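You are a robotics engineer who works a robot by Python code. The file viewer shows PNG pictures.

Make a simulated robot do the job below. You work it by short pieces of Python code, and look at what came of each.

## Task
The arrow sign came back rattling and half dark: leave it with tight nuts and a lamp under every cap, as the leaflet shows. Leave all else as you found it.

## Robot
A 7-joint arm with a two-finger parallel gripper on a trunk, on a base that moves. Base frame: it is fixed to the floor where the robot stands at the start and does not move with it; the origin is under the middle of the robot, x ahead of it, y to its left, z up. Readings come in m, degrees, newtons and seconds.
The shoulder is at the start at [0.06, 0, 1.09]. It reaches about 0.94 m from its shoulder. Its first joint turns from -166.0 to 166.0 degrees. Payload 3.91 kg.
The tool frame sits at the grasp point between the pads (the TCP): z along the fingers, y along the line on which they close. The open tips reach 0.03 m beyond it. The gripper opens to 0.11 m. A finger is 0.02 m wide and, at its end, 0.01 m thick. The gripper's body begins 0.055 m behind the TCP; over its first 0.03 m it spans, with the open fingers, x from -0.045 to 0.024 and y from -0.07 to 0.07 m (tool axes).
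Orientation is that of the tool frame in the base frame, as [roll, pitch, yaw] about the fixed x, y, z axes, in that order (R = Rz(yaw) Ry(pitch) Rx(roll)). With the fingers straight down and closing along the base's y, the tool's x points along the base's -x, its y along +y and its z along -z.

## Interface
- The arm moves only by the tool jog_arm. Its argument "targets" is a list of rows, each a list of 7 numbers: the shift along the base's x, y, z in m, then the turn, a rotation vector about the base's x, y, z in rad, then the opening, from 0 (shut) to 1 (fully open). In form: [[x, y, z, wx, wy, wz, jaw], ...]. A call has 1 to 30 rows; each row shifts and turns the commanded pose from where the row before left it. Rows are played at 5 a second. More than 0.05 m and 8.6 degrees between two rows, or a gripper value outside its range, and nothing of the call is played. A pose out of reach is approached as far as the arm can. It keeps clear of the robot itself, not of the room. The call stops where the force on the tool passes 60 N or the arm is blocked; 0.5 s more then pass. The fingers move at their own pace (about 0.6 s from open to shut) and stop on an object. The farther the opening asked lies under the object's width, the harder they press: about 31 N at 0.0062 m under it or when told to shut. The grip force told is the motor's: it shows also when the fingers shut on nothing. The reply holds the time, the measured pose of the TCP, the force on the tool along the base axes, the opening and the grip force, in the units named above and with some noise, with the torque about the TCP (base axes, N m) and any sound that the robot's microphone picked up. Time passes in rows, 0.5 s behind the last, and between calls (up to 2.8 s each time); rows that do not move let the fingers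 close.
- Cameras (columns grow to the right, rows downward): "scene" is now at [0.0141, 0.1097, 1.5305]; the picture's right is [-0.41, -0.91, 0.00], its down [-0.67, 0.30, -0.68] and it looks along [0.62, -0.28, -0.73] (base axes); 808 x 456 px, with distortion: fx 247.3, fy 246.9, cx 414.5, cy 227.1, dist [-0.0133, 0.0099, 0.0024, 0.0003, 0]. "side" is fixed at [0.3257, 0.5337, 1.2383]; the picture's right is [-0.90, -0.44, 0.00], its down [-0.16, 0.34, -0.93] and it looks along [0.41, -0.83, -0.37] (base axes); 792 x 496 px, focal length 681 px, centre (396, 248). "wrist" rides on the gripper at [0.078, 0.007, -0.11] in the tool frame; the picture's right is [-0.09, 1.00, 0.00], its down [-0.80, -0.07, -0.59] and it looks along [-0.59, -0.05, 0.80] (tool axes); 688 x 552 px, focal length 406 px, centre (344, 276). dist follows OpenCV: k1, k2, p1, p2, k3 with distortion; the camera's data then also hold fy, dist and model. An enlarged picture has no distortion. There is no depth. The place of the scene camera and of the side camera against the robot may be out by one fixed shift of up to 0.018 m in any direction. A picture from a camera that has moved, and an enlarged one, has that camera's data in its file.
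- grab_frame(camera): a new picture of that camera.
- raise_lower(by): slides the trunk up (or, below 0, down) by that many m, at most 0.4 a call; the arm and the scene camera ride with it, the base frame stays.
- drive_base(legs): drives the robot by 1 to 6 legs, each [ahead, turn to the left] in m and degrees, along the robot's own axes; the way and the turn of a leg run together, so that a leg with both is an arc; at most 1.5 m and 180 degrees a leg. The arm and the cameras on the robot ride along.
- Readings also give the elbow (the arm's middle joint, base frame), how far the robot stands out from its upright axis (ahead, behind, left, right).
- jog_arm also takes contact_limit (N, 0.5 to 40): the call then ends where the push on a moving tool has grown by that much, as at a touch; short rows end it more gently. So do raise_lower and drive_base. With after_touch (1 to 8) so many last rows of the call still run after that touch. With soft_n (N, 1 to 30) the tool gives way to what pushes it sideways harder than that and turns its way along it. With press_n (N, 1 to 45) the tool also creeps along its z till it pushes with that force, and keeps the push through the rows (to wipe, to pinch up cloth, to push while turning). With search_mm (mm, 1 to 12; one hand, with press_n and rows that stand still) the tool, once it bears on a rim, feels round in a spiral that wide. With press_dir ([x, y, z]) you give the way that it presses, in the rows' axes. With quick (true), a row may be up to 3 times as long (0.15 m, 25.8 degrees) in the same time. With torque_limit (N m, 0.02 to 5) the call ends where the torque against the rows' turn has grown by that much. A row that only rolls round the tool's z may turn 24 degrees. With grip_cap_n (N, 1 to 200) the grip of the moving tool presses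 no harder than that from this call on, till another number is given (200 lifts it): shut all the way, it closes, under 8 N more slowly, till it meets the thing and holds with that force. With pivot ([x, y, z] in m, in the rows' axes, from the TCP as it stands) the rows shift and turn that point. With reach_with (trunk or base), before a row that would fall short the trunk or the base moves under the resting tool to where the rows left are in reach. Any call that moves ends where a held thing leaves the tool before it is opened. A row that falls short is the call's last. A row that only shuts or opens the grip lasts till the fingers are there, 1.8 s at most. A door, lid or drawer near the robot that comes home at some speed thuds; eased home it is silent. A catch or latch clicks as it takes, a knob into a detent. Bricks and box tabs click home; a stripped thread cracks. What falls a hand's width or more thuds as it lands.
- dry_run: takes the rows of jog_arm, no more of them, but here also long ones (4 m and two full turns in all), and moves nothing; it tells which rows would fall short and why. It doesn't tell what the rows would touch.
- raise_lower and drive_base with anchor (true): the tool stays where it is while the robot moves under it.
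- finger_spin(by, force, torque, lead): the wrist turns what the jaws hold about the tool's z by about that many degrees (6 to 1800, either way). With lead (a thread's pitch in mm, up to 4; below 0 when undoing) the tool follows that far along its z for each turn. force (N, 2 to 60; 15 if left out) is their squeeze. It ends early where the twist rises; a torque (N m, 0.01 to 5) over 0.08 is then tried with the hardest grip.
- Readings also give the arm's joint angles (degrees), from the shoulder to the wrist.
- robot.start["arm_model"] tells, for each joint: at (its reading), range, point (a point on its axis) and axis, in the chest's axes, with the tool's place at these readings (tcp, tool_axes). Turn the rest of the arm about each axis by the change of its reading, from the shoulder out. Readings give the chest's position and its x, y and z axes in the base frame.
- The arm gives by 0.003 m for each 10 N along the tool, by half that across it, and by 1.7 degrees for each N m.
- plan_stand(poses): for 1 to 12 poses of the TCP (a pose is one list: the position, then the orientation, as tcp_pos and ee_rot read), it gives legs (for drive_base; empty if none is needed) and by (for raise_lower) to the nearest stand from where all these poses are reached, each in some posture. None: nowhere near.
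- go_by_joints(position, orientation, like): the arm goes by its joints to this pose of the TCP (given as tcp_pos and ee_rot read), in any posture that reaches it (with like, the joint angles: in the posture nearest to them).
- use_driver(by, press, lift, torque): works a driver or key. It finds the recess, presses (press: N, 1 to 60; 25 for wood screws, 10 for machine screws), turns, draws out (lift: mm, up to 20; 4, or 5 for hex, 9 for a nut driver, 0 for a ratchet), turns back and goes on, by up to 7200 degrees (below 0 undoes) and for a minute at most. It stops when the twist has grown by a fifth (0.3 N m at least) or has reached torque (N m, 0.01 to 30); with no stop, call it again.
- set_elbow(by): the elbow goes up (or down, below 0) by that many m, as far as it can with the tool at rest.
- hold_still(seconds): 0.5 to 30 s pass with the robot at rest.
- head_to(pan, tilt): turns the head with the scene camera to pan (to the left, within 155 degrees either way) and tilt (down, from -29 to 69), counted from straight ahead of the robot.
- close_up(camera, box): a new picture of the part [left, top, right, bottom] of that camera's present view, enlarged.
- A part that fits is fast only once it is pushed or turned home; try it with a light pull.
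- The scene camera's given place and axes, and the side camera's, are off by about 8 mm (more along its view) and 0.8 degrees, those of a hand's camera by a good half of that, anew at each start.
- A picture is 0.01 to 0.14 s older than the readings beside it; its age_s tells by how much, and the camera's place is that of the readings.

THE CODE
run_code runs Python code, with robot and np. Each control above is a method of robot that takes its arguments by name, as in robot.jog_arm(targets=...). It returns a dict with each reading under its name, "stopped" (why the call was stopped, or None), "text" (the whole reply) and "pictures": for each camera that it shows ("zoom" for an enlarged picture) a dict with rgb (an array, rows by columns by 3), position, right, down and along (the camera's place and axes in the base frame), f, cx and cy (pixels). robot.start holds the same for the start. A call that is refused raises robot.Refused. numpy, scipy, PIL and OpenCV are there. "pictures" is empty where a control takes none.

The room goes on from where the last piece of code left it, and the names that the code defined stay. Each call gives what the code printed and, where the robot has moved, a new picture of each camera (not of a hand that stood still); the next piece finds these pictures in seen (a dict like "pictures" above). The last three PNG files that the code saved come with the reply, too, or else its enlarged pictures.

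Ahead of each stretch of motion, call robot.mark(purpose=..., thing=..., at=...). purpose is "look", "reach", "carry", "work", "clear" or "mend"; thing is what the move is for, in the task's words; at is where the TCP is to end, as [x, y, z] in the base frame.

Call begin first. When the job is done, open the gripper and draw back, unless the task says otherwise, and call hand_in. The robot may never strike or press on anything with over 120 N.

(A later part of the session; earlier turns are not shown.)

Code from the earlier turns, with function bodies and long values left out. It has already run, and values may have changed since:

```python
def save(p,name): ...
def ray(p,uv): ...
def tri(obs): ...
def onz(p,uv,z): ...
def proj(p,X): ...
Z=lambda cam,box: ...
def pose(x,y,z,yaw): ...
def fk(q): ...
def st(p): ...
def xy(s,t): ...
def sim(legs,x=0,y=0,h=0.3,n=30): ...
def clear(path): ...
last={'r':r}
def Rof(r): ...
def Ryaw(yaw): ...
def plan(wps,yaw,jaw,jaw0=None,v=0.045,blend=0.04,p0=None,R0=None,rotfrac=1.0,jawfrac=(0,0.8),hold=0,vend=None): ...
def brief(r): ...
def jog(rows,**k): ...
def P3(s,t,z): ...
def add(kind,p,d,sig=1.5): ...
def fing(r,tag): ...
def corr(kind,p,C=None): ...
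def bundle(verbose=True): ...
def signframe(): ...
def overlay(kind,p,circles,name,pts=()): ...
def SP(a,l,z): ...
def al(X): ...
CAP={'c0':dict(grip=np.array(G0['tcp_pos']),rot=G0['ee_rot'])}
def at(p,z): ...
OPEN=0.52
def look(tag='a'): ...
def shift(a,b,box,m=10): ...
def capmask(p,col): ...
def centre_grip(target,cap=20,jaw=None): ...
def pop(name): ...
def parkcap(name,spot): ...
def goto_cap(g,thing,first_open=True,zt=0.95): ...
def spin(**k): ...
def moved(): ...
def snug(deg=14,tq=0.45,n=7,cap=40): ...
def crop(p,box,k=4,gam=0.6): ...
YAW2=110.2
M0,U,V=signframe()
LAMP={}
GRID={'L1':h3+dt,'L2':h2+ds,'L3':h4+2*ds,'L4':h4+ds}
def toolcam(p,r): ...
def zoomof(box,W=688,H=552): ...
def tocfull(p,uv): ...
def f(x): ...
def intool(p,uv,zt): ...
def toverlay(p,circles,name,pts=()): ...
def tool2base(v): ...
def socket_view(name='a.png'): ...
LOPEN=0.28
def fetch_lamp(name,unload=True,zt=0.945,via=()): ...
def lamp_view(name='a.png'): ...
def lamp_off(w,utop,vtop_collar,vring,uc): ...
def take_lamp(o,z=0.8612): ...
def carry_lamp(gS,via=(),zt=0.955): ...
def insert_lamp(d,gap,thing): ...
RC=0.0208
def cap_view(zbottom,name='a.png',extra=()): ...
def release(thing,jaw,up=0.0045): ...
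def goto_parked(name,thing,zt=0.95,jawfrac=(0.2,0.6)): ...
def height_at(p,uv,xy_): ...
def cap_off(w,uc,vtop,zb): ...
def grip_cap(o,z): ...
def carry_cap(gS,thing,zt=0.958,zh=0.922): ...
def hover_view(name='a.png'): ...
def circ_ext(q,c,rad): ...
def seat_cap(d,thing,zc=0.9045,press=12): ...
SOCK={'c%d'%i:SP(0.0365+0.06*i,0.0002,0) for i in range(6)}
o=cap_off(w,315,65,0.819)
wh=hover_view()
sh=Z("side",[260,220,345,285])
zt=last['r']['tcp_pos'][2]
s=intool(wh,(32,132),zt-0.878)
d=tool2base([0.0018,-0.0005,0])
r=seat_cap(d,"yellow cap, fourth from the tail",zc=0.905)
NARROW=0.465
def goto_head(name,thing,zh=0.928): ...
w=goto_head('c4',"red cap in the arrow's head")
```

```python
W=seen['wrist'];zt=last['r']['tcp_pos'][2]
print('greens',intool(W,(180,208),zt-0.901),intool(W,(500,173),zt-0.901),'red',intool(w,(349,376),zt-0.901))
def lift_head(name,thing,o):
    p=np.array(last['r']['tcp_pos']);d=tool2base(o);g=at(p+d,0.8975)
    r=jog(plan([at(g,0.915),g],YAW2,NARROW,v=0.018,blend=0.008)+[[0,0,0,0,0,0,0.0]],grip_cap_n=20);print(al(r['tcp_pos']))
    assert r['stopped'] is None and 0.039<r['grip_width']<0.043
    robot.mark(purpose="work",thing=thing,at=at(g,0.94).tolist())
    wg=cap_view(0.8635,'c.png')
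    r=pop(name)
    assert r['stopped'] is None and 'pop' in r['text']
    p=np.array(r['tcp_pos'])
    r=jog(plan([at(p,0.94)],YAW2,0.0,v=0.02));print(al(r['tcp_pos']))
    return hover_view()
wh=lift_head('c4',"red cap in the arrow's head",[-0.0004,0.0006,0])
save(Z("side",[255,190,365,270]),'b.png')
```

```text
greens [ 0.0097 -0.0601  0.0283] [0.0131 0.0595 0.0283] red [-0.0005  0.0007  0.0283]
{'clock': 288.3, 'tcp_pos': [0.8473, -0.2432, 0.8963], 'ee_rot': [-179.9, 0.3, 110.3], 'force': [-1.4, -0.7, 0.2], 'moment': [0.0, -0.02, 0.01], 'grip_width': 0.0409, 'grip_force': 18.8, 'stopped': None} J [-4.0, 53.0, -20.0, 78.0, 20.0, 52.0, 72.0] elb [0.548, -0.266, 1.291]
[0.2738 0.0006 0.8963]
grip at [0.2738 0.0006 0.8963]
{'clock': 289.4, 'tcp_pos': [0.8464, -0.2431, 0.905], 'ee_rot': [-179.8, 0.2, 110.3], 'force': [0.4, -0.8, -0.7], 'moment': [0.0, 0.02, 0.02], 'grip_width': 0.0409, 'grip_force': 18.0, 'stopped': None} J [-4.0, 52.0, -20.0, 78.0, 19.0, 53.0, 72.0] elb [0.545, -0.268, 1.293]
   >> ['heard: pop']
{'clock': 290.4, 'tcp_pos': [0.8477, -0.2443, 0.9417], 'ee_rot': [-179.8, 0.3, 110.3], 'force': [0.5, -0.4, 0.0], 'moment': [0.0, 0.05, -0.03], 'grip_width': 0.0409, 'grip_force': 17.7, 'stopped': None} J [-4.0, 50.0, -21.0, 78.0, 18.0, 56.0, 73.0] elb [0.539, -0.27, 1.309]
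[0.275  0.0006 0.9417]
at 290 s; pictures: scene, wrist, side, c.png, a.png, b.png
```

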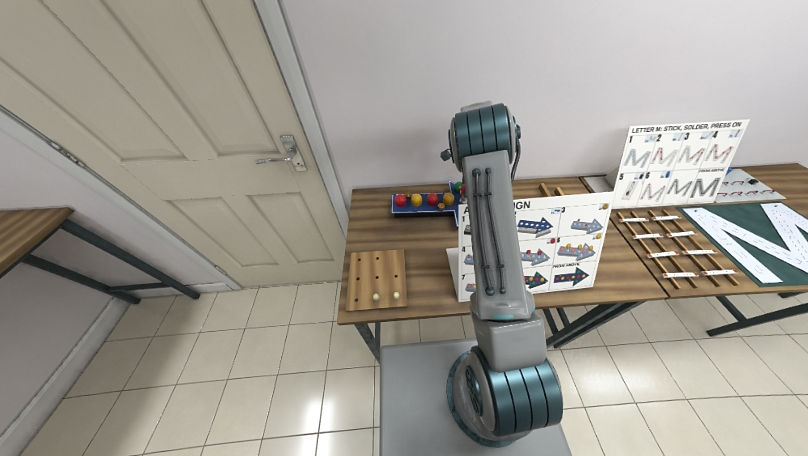

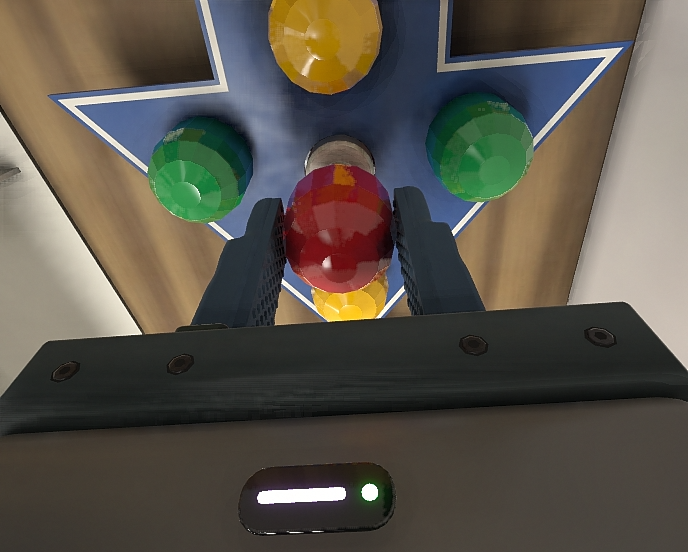

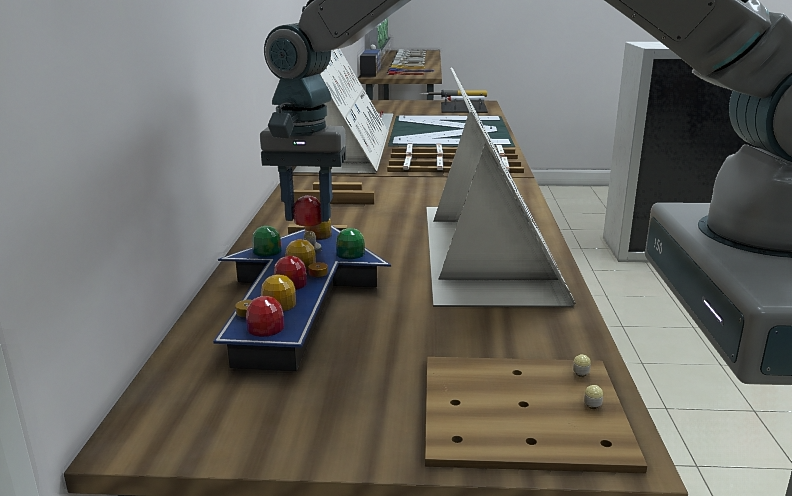

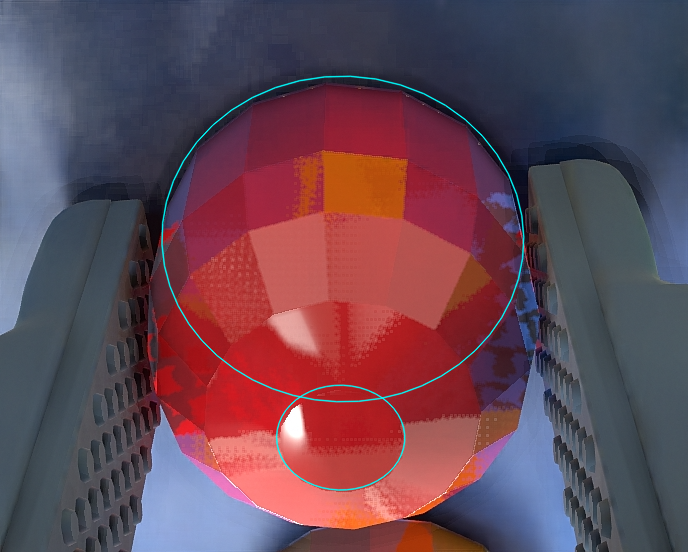

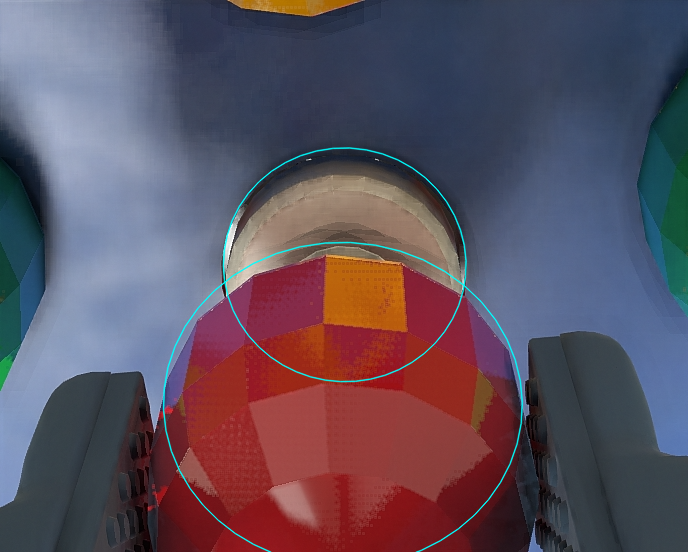

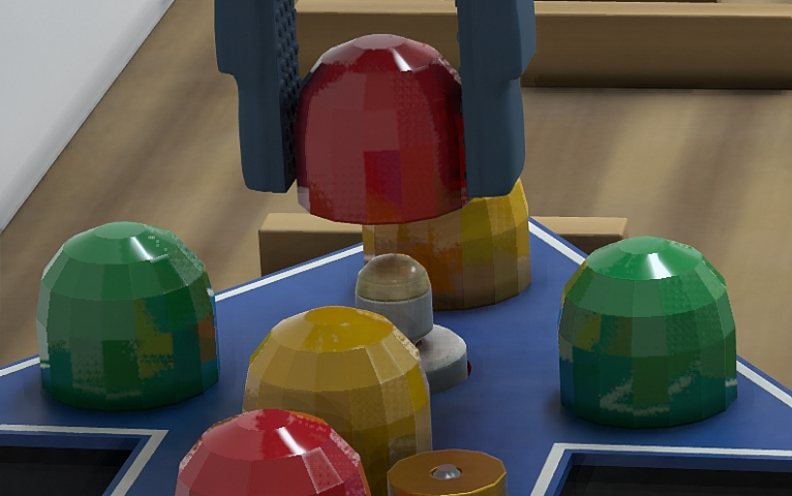

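```python
sx=Z("side",[255,190,365,270]);print('lamp top',height_at(sx,(393,253),SOCK['c4']))
r=seat_cap(np.zeros(3),"red cap in the arrow's head",zc=0.905)
assert 'snap' in r['text']
release("red cap in the arrow's head",NARROW,up=0.0065)
SOCK['gf']=SP(0.2640,0.0600,0);SOCK['gn']=SP(0.2645,-0.0600,0)
w=goto_head('c5',"yellow cap at the tip")
save(Z("side",[245,195,375,280]),'b.png')
```

```text
lamp top 0.8925447702703584
{'clock': 291.8, 'tcp_pos': [0.8477, -0.2439, 0.9044], 'ee_rot': [179.5, -0.3, 110.3], 'force': [-0.4, 0.6, -0.5], 'moment': [0.01, -0.02, 0.01], 'grip_width': 0.0409, 'grip_force': 18.8, 'stopped': None} J [-3.0, 52.0, -19.0, 79.0, 20.0, 52.0, 71.0] elb [0.547, -0.266, 1.293]
[0.2746 0.0007 0.9044]
{'clock': 293.1, 'tcp_pos': [0.8464, -0.2436, 0.8972], 'ee_rot': [179.7, -0.1, 110.4], 'force': [-1.8, -0.9, 12.4], 'moment': [-0.1, 0.14, -0.01], 'grip_width': 0.0409, 'grip_force': 17.9, 'stopped': None} J [-3.0, 53.0, -19.0, 78.0, 20.0, 52.0, 72.0] elb [0.551, -0.268, 1.29]
   >> ['mean force: [-0.96, -0.03, 7.45]', 'heard: snap']
[ 0.2739 -0.0004  0.8972]
{'clock': 294.0, 'tcp_pos': [0.8484, -0.2441, 0.8963], 'ee_rot': [179.7, -0.1, 109.7], 'force': [-0.5, 0.2, -0.1], 'moment': [-0.01, 0.01, 0.0], 'grip_width': 0.0511, 'grip_force': 0.0, 'stopped': None} J [-3.0, 53.0, -19.0, 78.0, 20.0, 52.0, 72.0] elb [0.551, -0.268, 1.29]
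{'clock': 295.6, 'tcp_pos': [0.8675, -0.3005, 0.9282], 'ee_rot': [179.8, -0.1, 110.4], 'force': [0.1, -0.1, -0.2], 'moment': [-0.01, -0.01, -0.03], 'grip_width': 0.0511, 'grip_force': 0.0, 'stopped': None} J [2.0, 52.0, -20.0, 76.0, 19.0, 56.0, 67.0] elb [0.556, -0.297, 1.3]
[ 0.3346 -0.0002  0.9282]
at 296 s; pictures: scene, wrist, side, a.png, b.png
```

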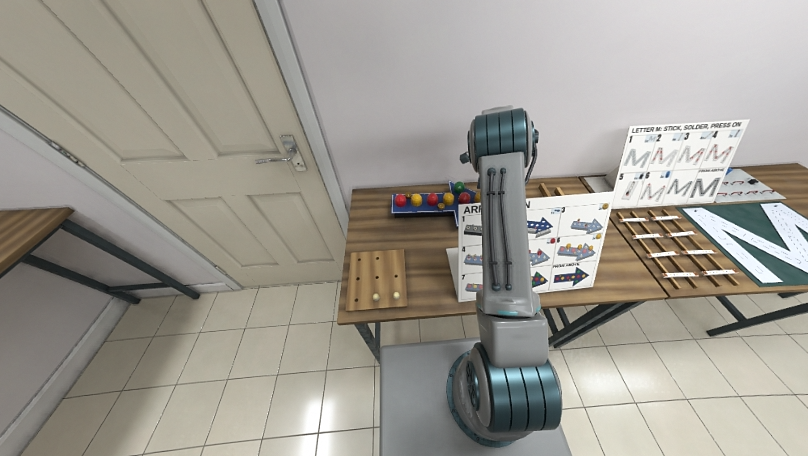

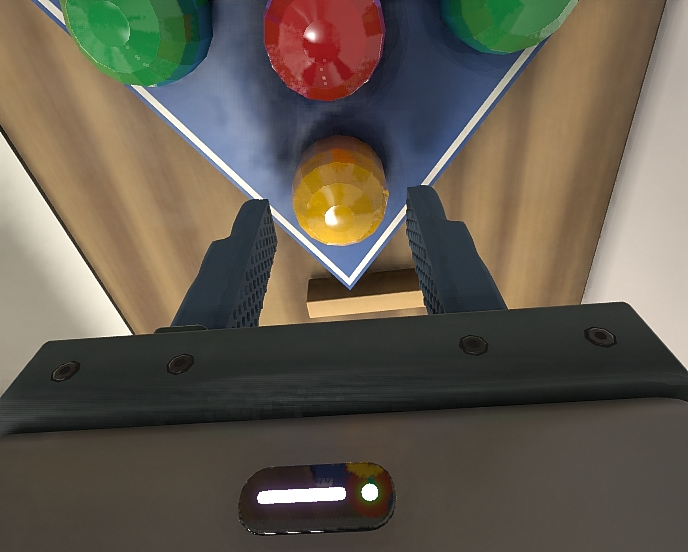

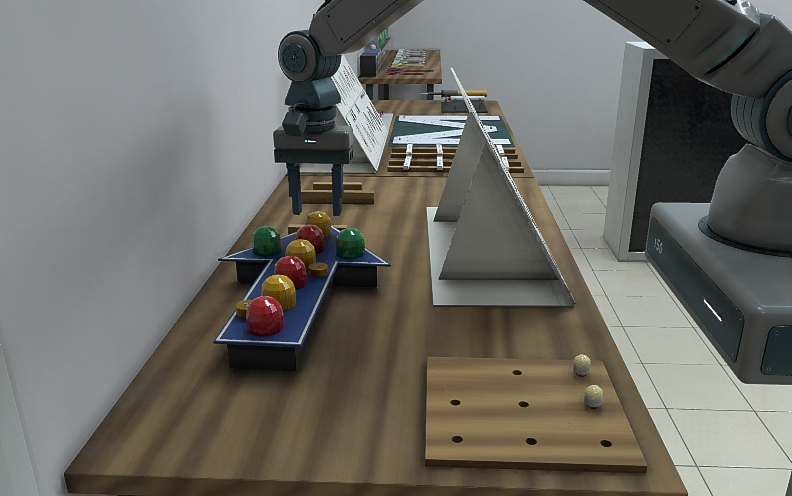

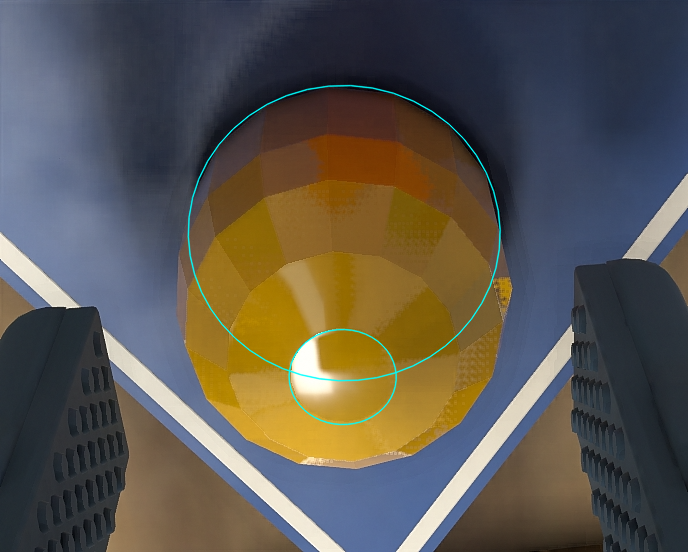

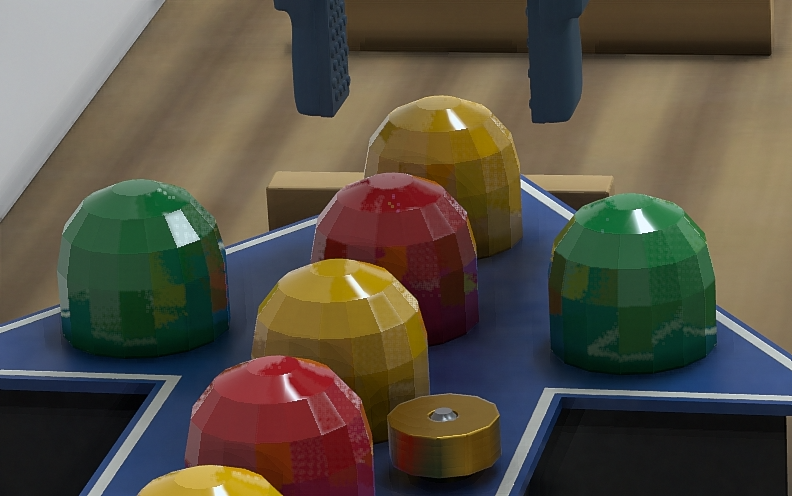

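```python
wh=lift_head('c5',"yellow cap at the tip",[0,0.0002,0])
sx=Z("side",[265,175,375,255]);save(sx,'b.png')
```

```text
{'clock': 297.2, 'tcp_pos': [0.8678, -0.3028, 0.8981], 'ee_rot': [-179.7, 0.4, 110.3], 'force': [-0.8, -0.3, 0.2], 'moment': [0.0, 0.01, -0.01], 'grip_width': 0.0411, 'grip_force': 18.0, 'stopped': None} J [2.0, 54.0, -20.0, 76.0, 19.0, 54.0, 67.0] elb [0.566, -0.296, 1.283]
[ 0.3368 -0.0007  0.8981]
grip at [ 0.3368 -0.0007  0.8981]
{'clock': 298.2, 'tcp_pos': [0.8665, -0.3012, 0.9069], 'ee_rot': [-179.7, 0.4, 110.3], 'force': [0.0, -0.8, -0.3], 'moment': [0.03, 0.02, 0.02], 'grip_width': 0.0411, 'grip_force': 18.1, 'stopped': None} J [2.0, 53.0, -20.0, 76.0, 19.0, 54.0, 67.0] elb [0.562, -0.295, 1.288]
   >> ['heard: pop']
{'clock': 299.1, 'tcp_pos': [0.8677, -0.3003, 0.9409], 'ee_rot': [-179.7, -0.1, 110.3], 'force': [0.2, -0.2, -0.5], 'moment': [0.01, 0.06, 0.01], 'grip_width': 0.0411, 'grip_force': 18.1, 'stopped': None} J [2.0, 51.0, -20.0, 75.0, 18.0, 58.0, 67.0] elb [0.554, -0.302, 1.302]
[0.3345 0.     0.9409]
at 299 s; pictures: scene, wrist, side, c.png, a.png, b.png
```

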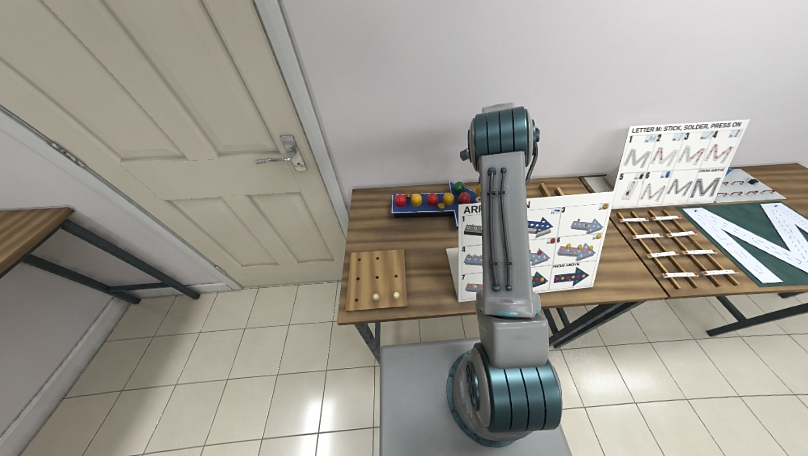

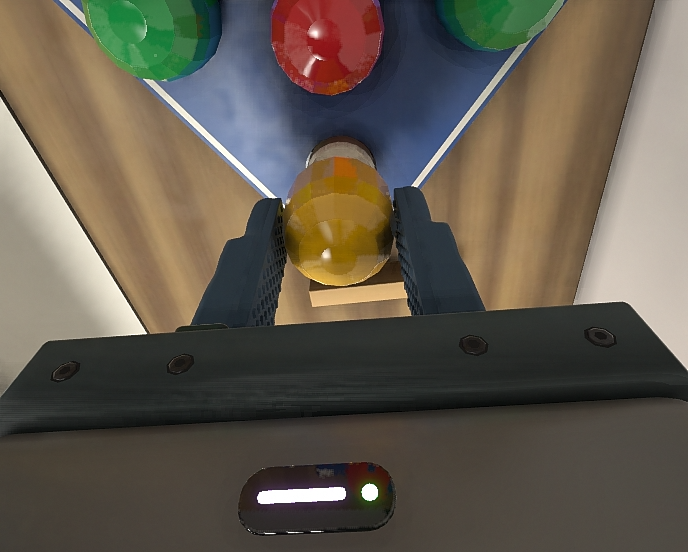

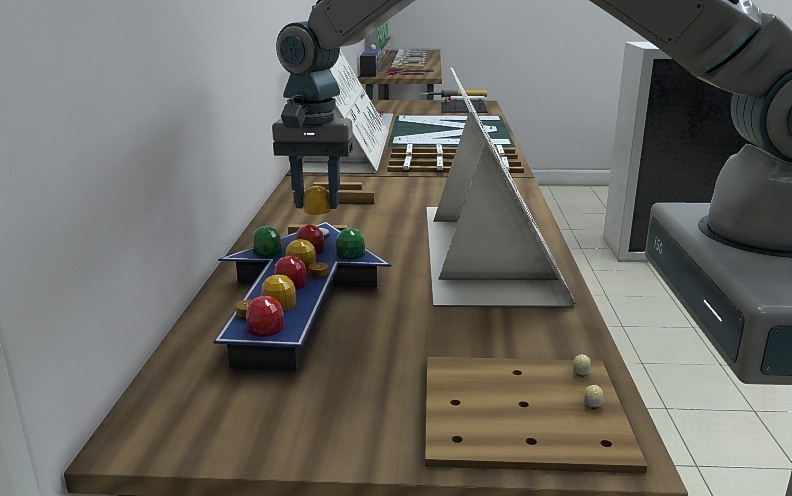

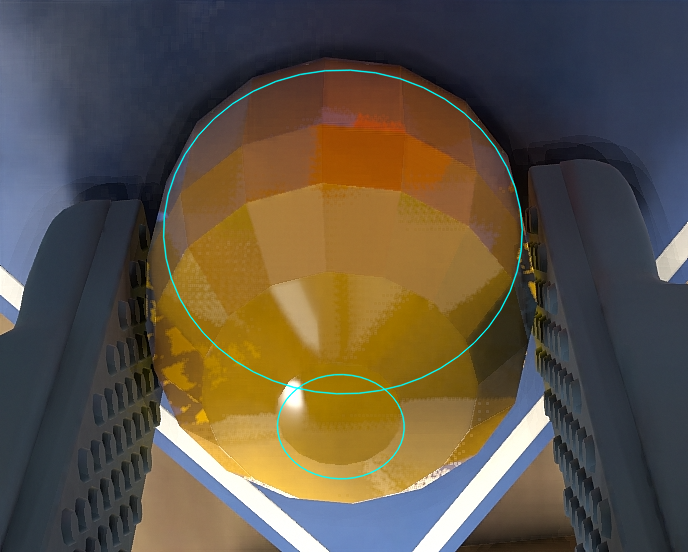

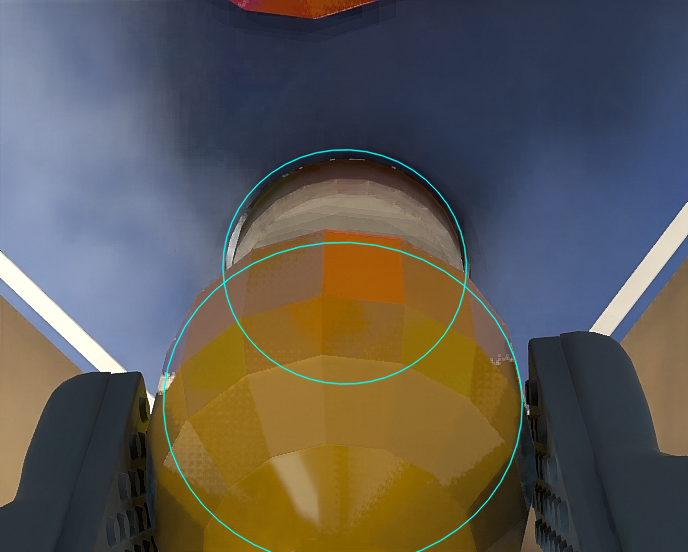

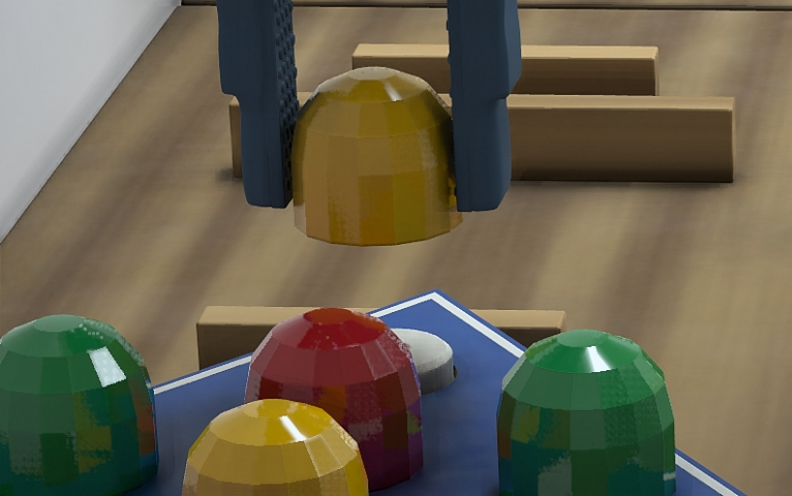

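```python
def park2(name,spot,thing):
    zpk=CAP[name]['grip'][2]-0.0442
    robot.mark(purpose="carry",thing=thing,at=at(spot,zpk).tolist())
    p=np.array(last['r']['tcp_pos'])
    r=jog(plan([at(p,0.957),at(spot,0.957),at(spot,zpk+0.007)],YAW2,0.0,v=0.04,blend=[0.012,0.04]))
    r=jog([[0,0,-0.003,0,0,0,0.0]]*5,contact_limit=2)
    CAP[name]['park']=np.array(r['tcp_pos']);print(al(r['tcp_pos']));return r
r=park2('c5',SP(0.155,-0.115,0),"yellow cap at the tip")
assert r['stopped']
def fetch_lamp2(name):
    g=at((LAMP[name]+GRID[name])/2,0.861)
    robot.mark(purpose="reach",thing="spare lamp",at=g.tolist())
    p=np.array(last['r']['tcp_pos'])
    rows=[[0,0,0,0,0,0,0.49]]+plan([at(p,0.915),SP(0.06,-0.2,0.92),at(g,0.915),at(g,0.885)],YAW2,LOPEN,jaw0=0.49,v=0.045,blend=[0.018,0.05,0.025],jawfrac=(0.3,0.7),hold=1)
    r=jog(rows);print(al(r['tcp_pos']));return lamp_view()
w=fetch_lamp2('L3')
```

```text
{'clock': 301.4, 'tcp_pos': [0.6967, -0.1733, 0.8605], 'ee_rot': [179.9, -0.1, 110.2], 'force': [-0.5, 0.1, -0.6], 'moment': [-0.01, -0.04, -0.02], 'grip_width': 0.0411, 'grip_force': 18.3, 'stopped': None} J [-17.0, 44.0, -17.0, 106.0, 22.0, 33.0, 79.0] elb [0.484, -0.222, 1.34]
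{'clock': 302.6, 'tcp_pos': [0.6977, -0.1725, 0.8558], 'ee_rot': [179.9, -0.1, 110.2], 'force': [0.2, 0.3, 1.2], 'moment': [-0.01, 0.01, 0.02], 'grip_width': 0.0411, 'grip_force': 18.6, 'stopped': "stopped in row 4: the force on the tool changed by as much as was asked; the commanded pose now lies on the row's line, as far along as the tool got"} J [-17.0, 44.0, -16.0, 106.0, 22.0, 32.0, 79.0] elb [0.486, -0.225, 1.337]
   >> ["stopped in row 4: the force on the tool changed by as much as was asked; the commanded pose now lies on the row's line, as far along as the tool got"]
[ 0.1559 -0.1155  0.8558]
{'clock': 305.8, 'tcp_pos': [0.4247, -0.1305, 0.8857], 'ee_rot': [-180.0, 0.0, 110.1], 'force': [0.6, -0.7, 0.1], 'moment': [-0.01, 0.02, -0.01], 'grip_width': 0.0314, 'grip_force': 0.1, 'stopped': None} J [-48.0, 26.0, -15.0, 141.0, 25.0, 16.0, 104.0] elb [0.324, -0.215, 1.42]
[ 0.0223 -0.3573  0.8857]
at 306 s; pictures: scene, wrist, side, a.png
```

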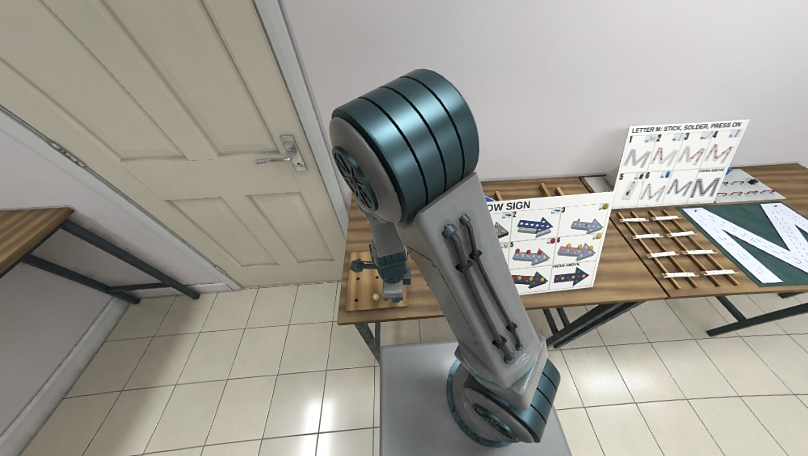

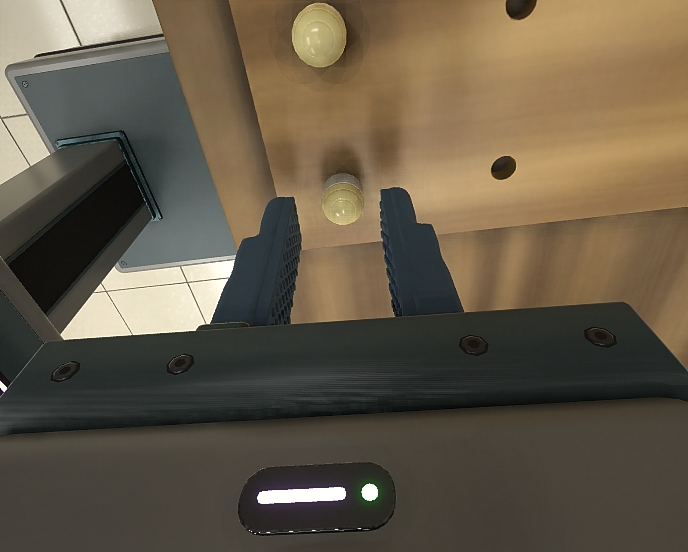

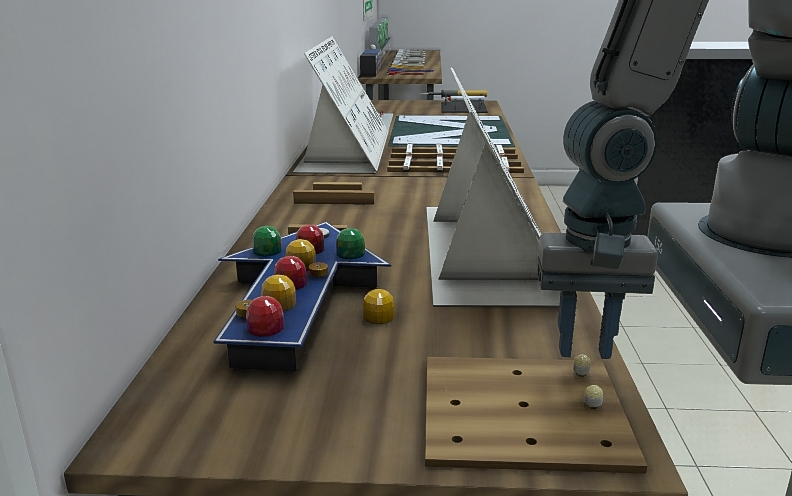

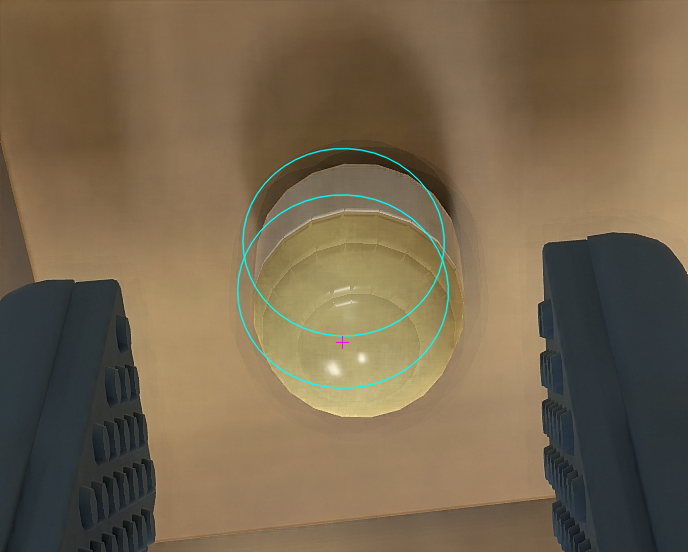

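```python
o=lamp_off(w,None,164,211,359);print(o)
r=take_lamp(o)
assert 0.016<r['grip_width']<0.0195 and r['stopped'] is None
w=carry_lamp(SP(0.3350,0.0,0.921),via=[SP(0.075,-0.15,0.96)],zt=0.96)
s17=Z("side",[280,195,360,255]);save(s17,'b.png')
```

```text
[-0.0016  0.0013  0.    ]
{'clock': 307.6, 'tcp_pos': [0.4267, -0.1318, 0.8607], 'ee_rot': [-179.9, 0.0, 110.3], 'force': [-0.9, -0.1, 0.4], 'moment': [0.0, 0.0, -0.02], 'grip_width': 0.017, 'grip_force': 15.4, 'stopped': None} J [-44.0, 30.0, -11.0, 140.0, 27.0, 12.0, 100.0] elb [0.346, -0.2, 1.402]
[ 0.0242 -0.3558  0.8607]
{'clock': 311.6, 'tcp_pos': [0.8663, -0.2995, 0.9215], 'ee_rot': [179.7, 0.1, 110.2], 'force': [0.1, -0.2, 0.6], 'moment': [0.02, 0.02, 0.03], 'grip_width': 0.0168, 'grip_force': 14.9, 'stopped': None} J [0.0, 52.0, -23.0, 76.0, 22.0, 55.0, 65.0] elb [0.556, -0.287, 1.294]
[ 0.3332 -0.001   0.9215]
at 312 s; pictures: scene, wrist, side, c.png, a.png, b.png
```

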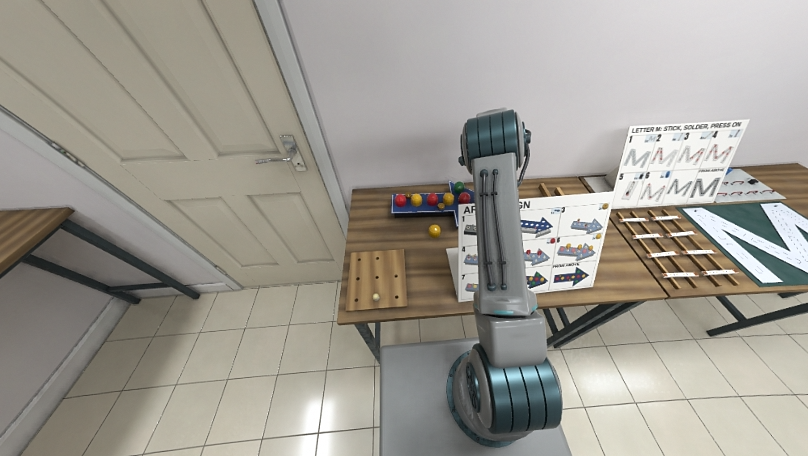

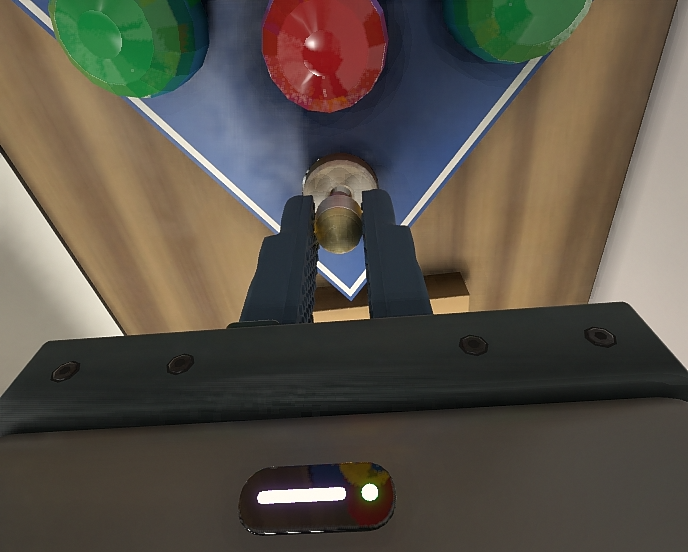

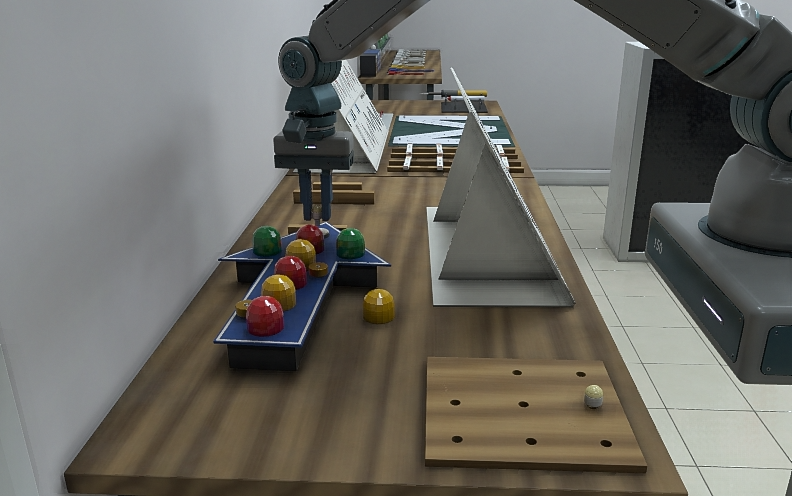

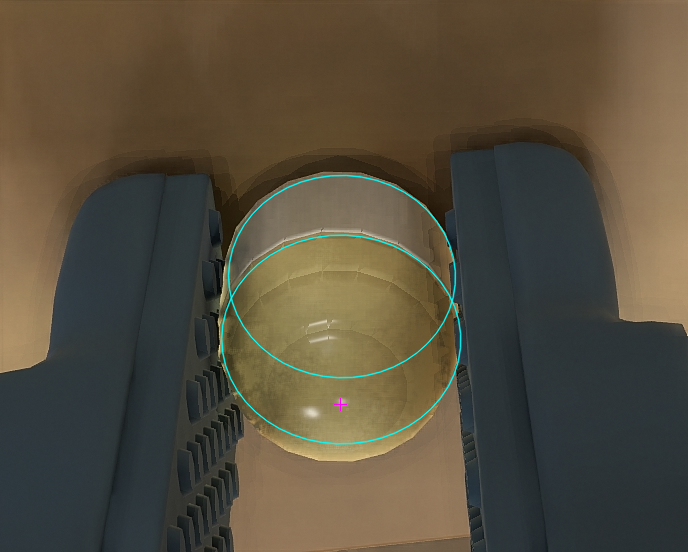

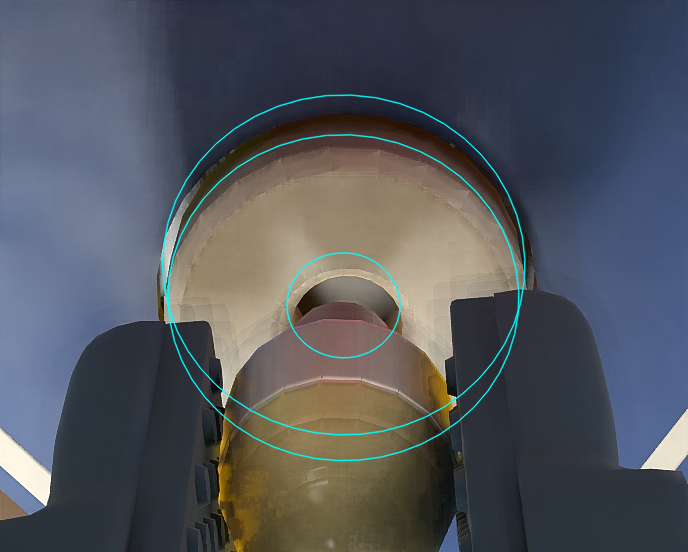

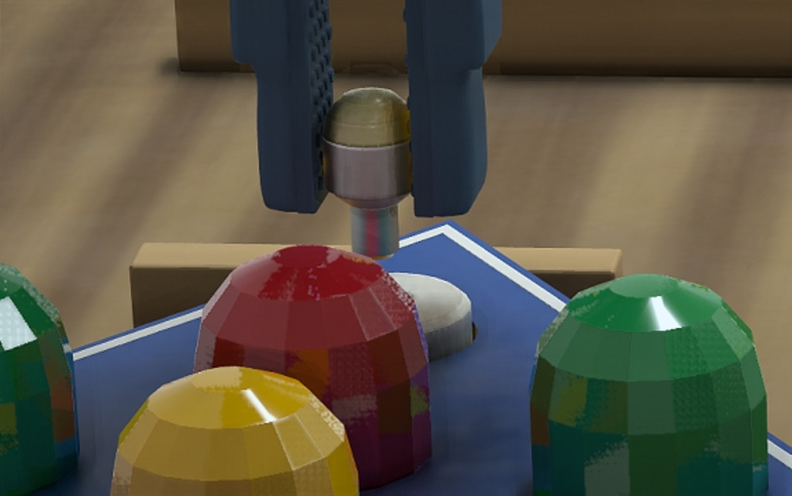

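```python
r=insert_lamp(0.0020*U+0.0001*V,0.0085,"lamp into the tip's socket")
save(Z("side",[280,195,360,255]),'b.png')
```

```text
{'clock': 312.8, 'tcp_pos': [0.869, -0.3023, 0.9087], 'ee_rot': [179.7, 0.1, 110.3], 'force': [0.0, 0.4, -0.3], 'moment': [0.03, 0.0, 0.01], 'grip_width': 0.0168, 'grip_force': 15.1, 'stopped': None} J [1.0, 54.0, -23.0, 76.0, 23.0, 55.0, 64.0] elb [0.562, -0.288, 1.284]
[0.3368 0.0005 0.9087]
{'clock': 314.3, 'tcp_pos': [0.8678, -0.3039, 0.9001], 'ee_rot': [179.5, 0.0, 110.2], 'force': [-2.3, -0.5, 11.4], 'moment': [-0.02, 0.06, -0.05], 'grip_width': 0.0168, 'grip_force': 15.1, 'stopped': None} J [1.0, 55.0, -22.0, 76.0, 23.0, 54.0, 64.0] elb [0.563, -0.289, 1.284]
   >> ['mean force: [-2.12, -1.06, 6.85]', 'heard: snap']
[ 0.3379 -0.0011  0.9001]
at 314 s; pictures: scene, wrist, side, b.png
```

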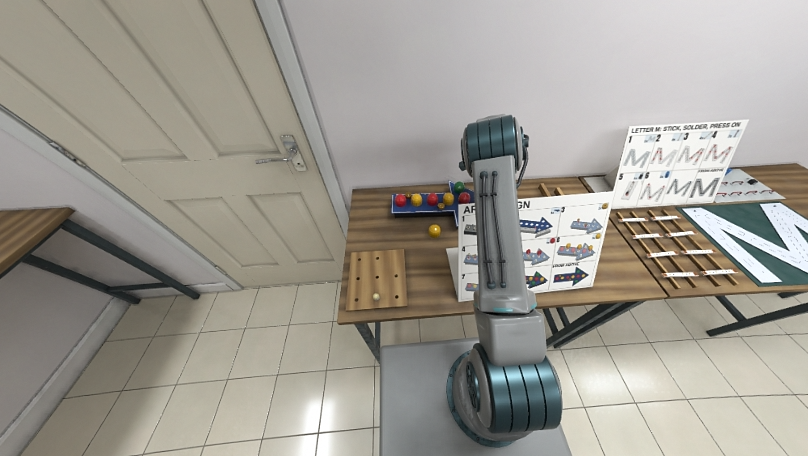

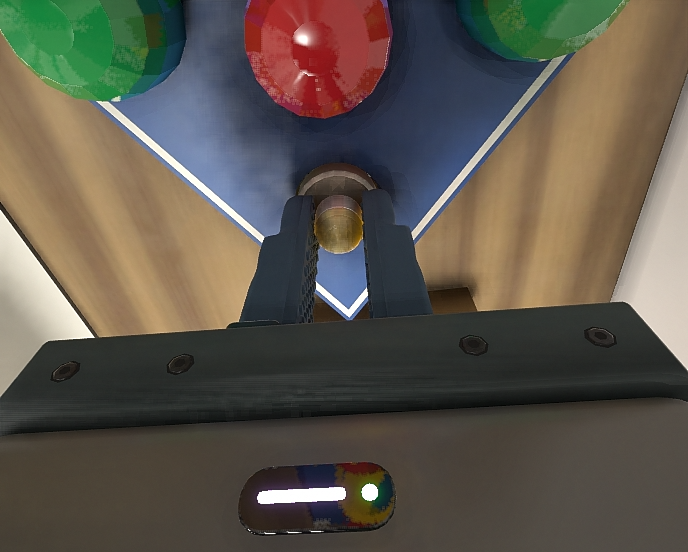

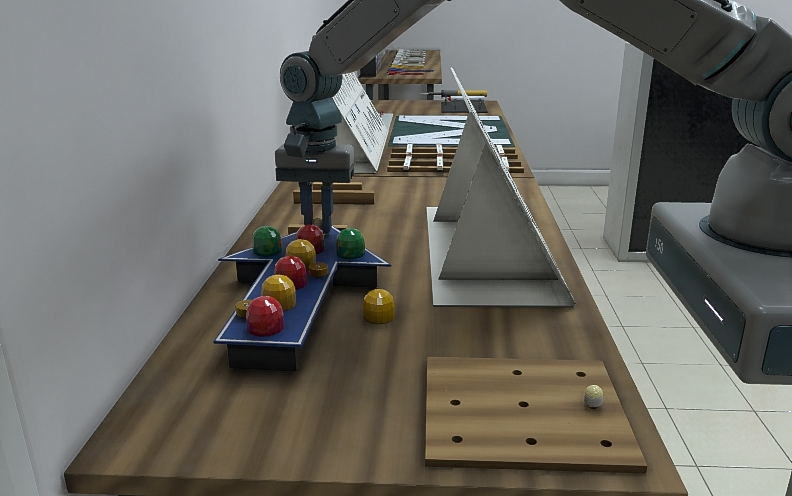

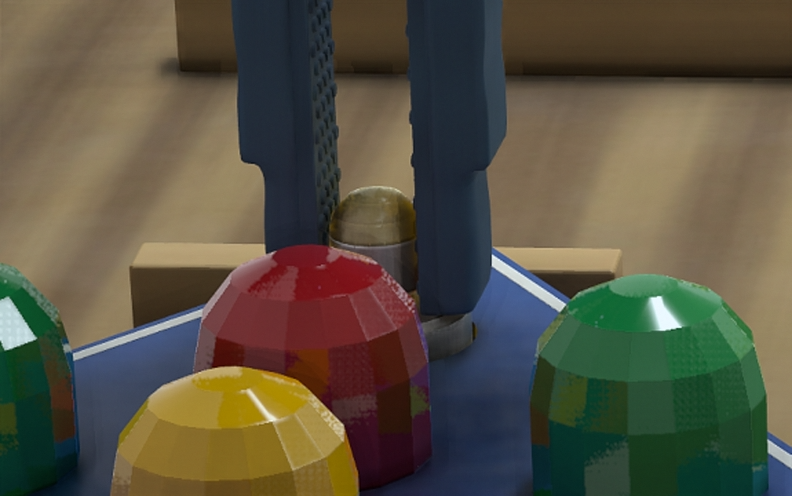

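```python
release("lamp",LOPEN,up=0.0065)
w=goto_parked('c5',"yellow cap at the tip",zt=0.948)
sx=Z("side",[280,195,360,255]);save(sx,'b.png')
```

```text
{'clock': 315.2, 'tcp_pos': [0.8684, -0.3015, 0.9014], 'ee_rot': [179.7, 0.0, 110.3], 'force': [0.2, 1.0, 0.8], 'moment': [-0.01, -0.02, -0.04], 'grip_width': 0.0311, 'grip_force': 0.0, 'stopped': None} J [1.0, 54.0, -22.0, 76.0, 23.0, 54.0, 64.0] elb [0.563, -0.29, 1.283]
{'clock': 317.7, 'tcp_pos': [0.6981, -0.1729, 0.8512], 'ee_rot': [179.9, 0.1, 110.1], 'force': [1.0, -0.4, -0.8], 'moment': [-0.02, -0.04, 0.01], 'grip_width': 0.057, 'grip_force': 0.1, 'stopped': None} J [-19.0, 45.0, -19.0, 106.0, 26.0, 33.0, 76.0] elb [0.485, -0.214, 1.331]
[ 0.1564 -0.1153  0.8512]
at 318 s; pictures: scene, wrist, side, a.png, b.png
```

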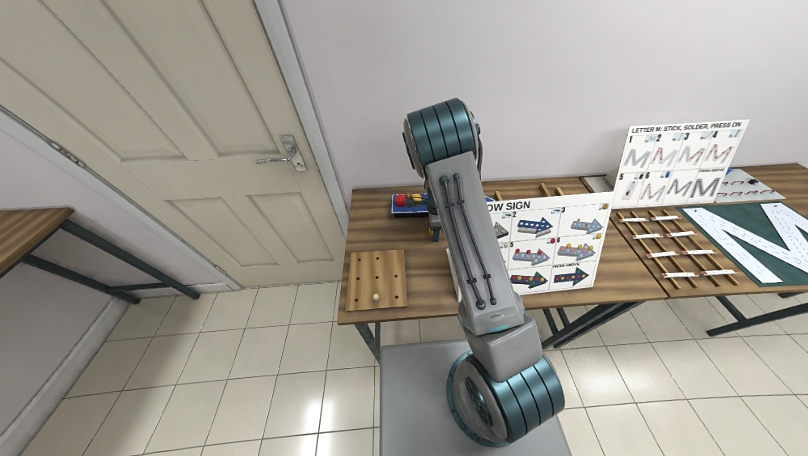

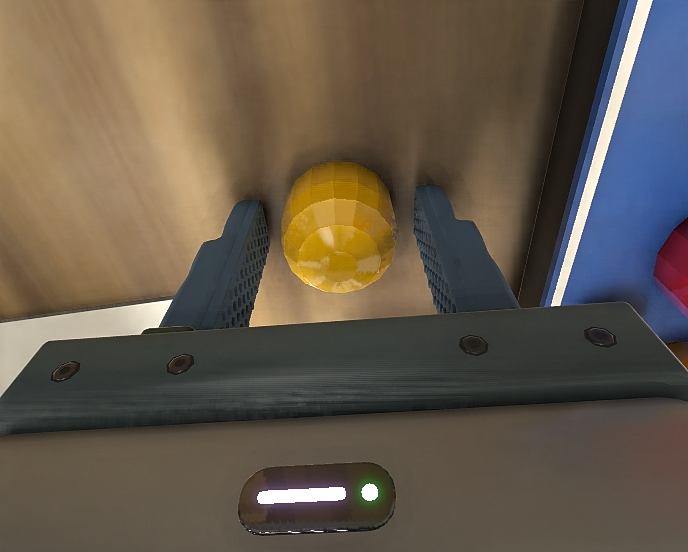

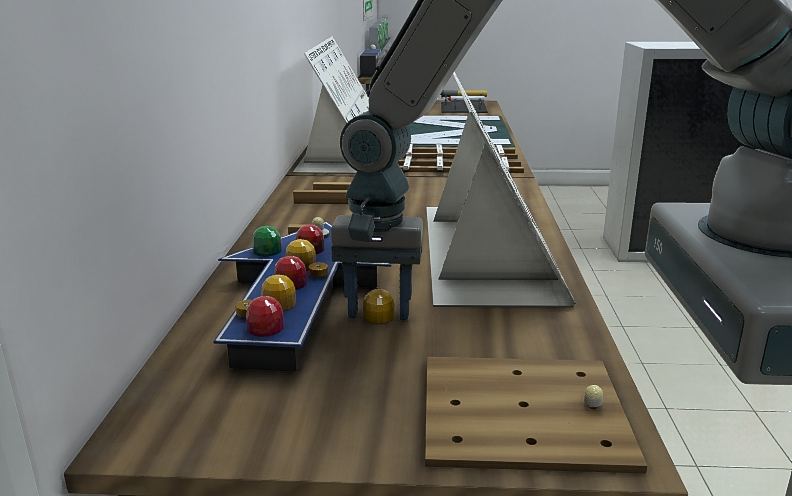

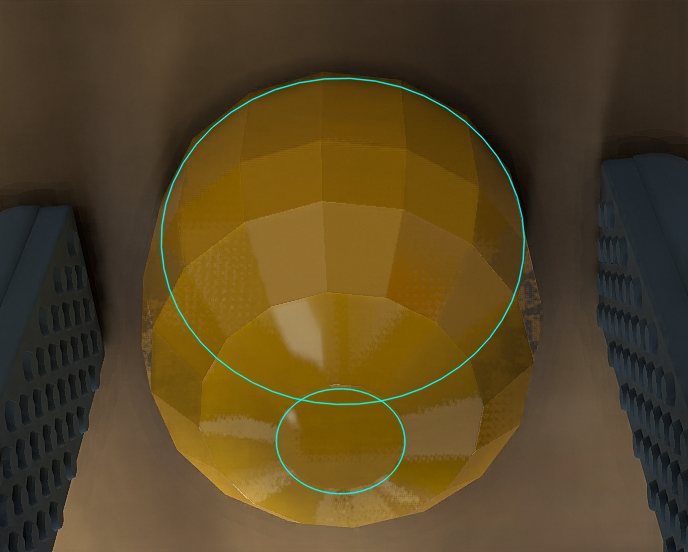

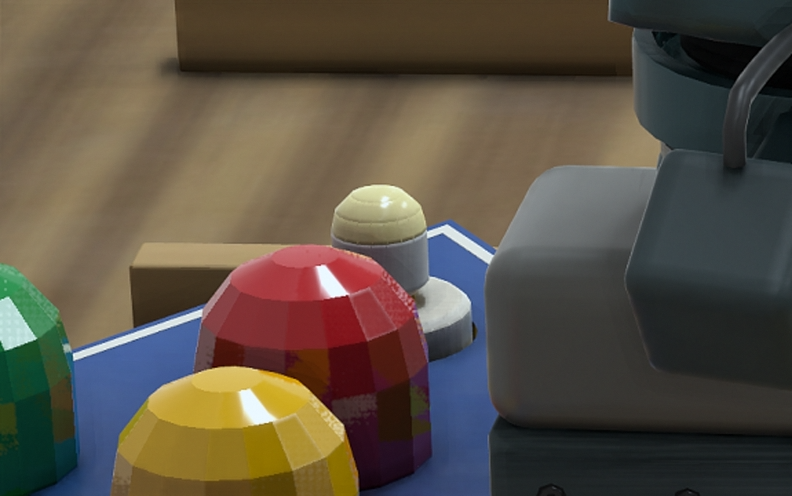

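```python
print('lamp top',height_at(sx,(378,184),SOCK['c5']))
r=grip_cap(np.array([0.0,0,0]),0.8528)
wg=cap_view(0.819,'c.png')
r=carry_cap(SP(0.3358,0,0),"yellow cap at the tip",zt=0.96)
wh=hover_view()
```

```text
lamp top 0.8924732417993748
{'clock': 318.8, 'tcp_pos': [0.6964, -0.1733, 0.8536], 'ee_rot': [179.9, 0.1, 110.1], 'force': [-0.3, -0.4, 0.2], 'moment': [0.0, 0.0, 0.0], 'grip_width': 0.0412, 'grip_force': 18.4, 'stopped': None} J [-19.0, 45.0, -19.0, 106.0, 25.0, 33.0, 76.0] elb [0.48, -0.215, 1.336]
[ 0.1562 -0.117   0.8536]
{'clock': 321.3, 'tcp_pos': [0.8691, -0.3008, 0.9228], 'ee_rot': [-179.9, -0.1, 110.1], 'force': [0.6, -0.5, -0.2], 'moment': [-0.02, 0.04, 0.0], 'grip_width': 0.0412, 'grip_force': 17.5, 'stopped': None} J [1.0, 53.0, -23.0, 75.0, 22.0, 57.0, 65.0] elb [0.562, -0.289, 1.294]
[0.3354 0.0012 0.9228]
at 321 s; pictures: scene, wrist, side, c.png, a.png
```

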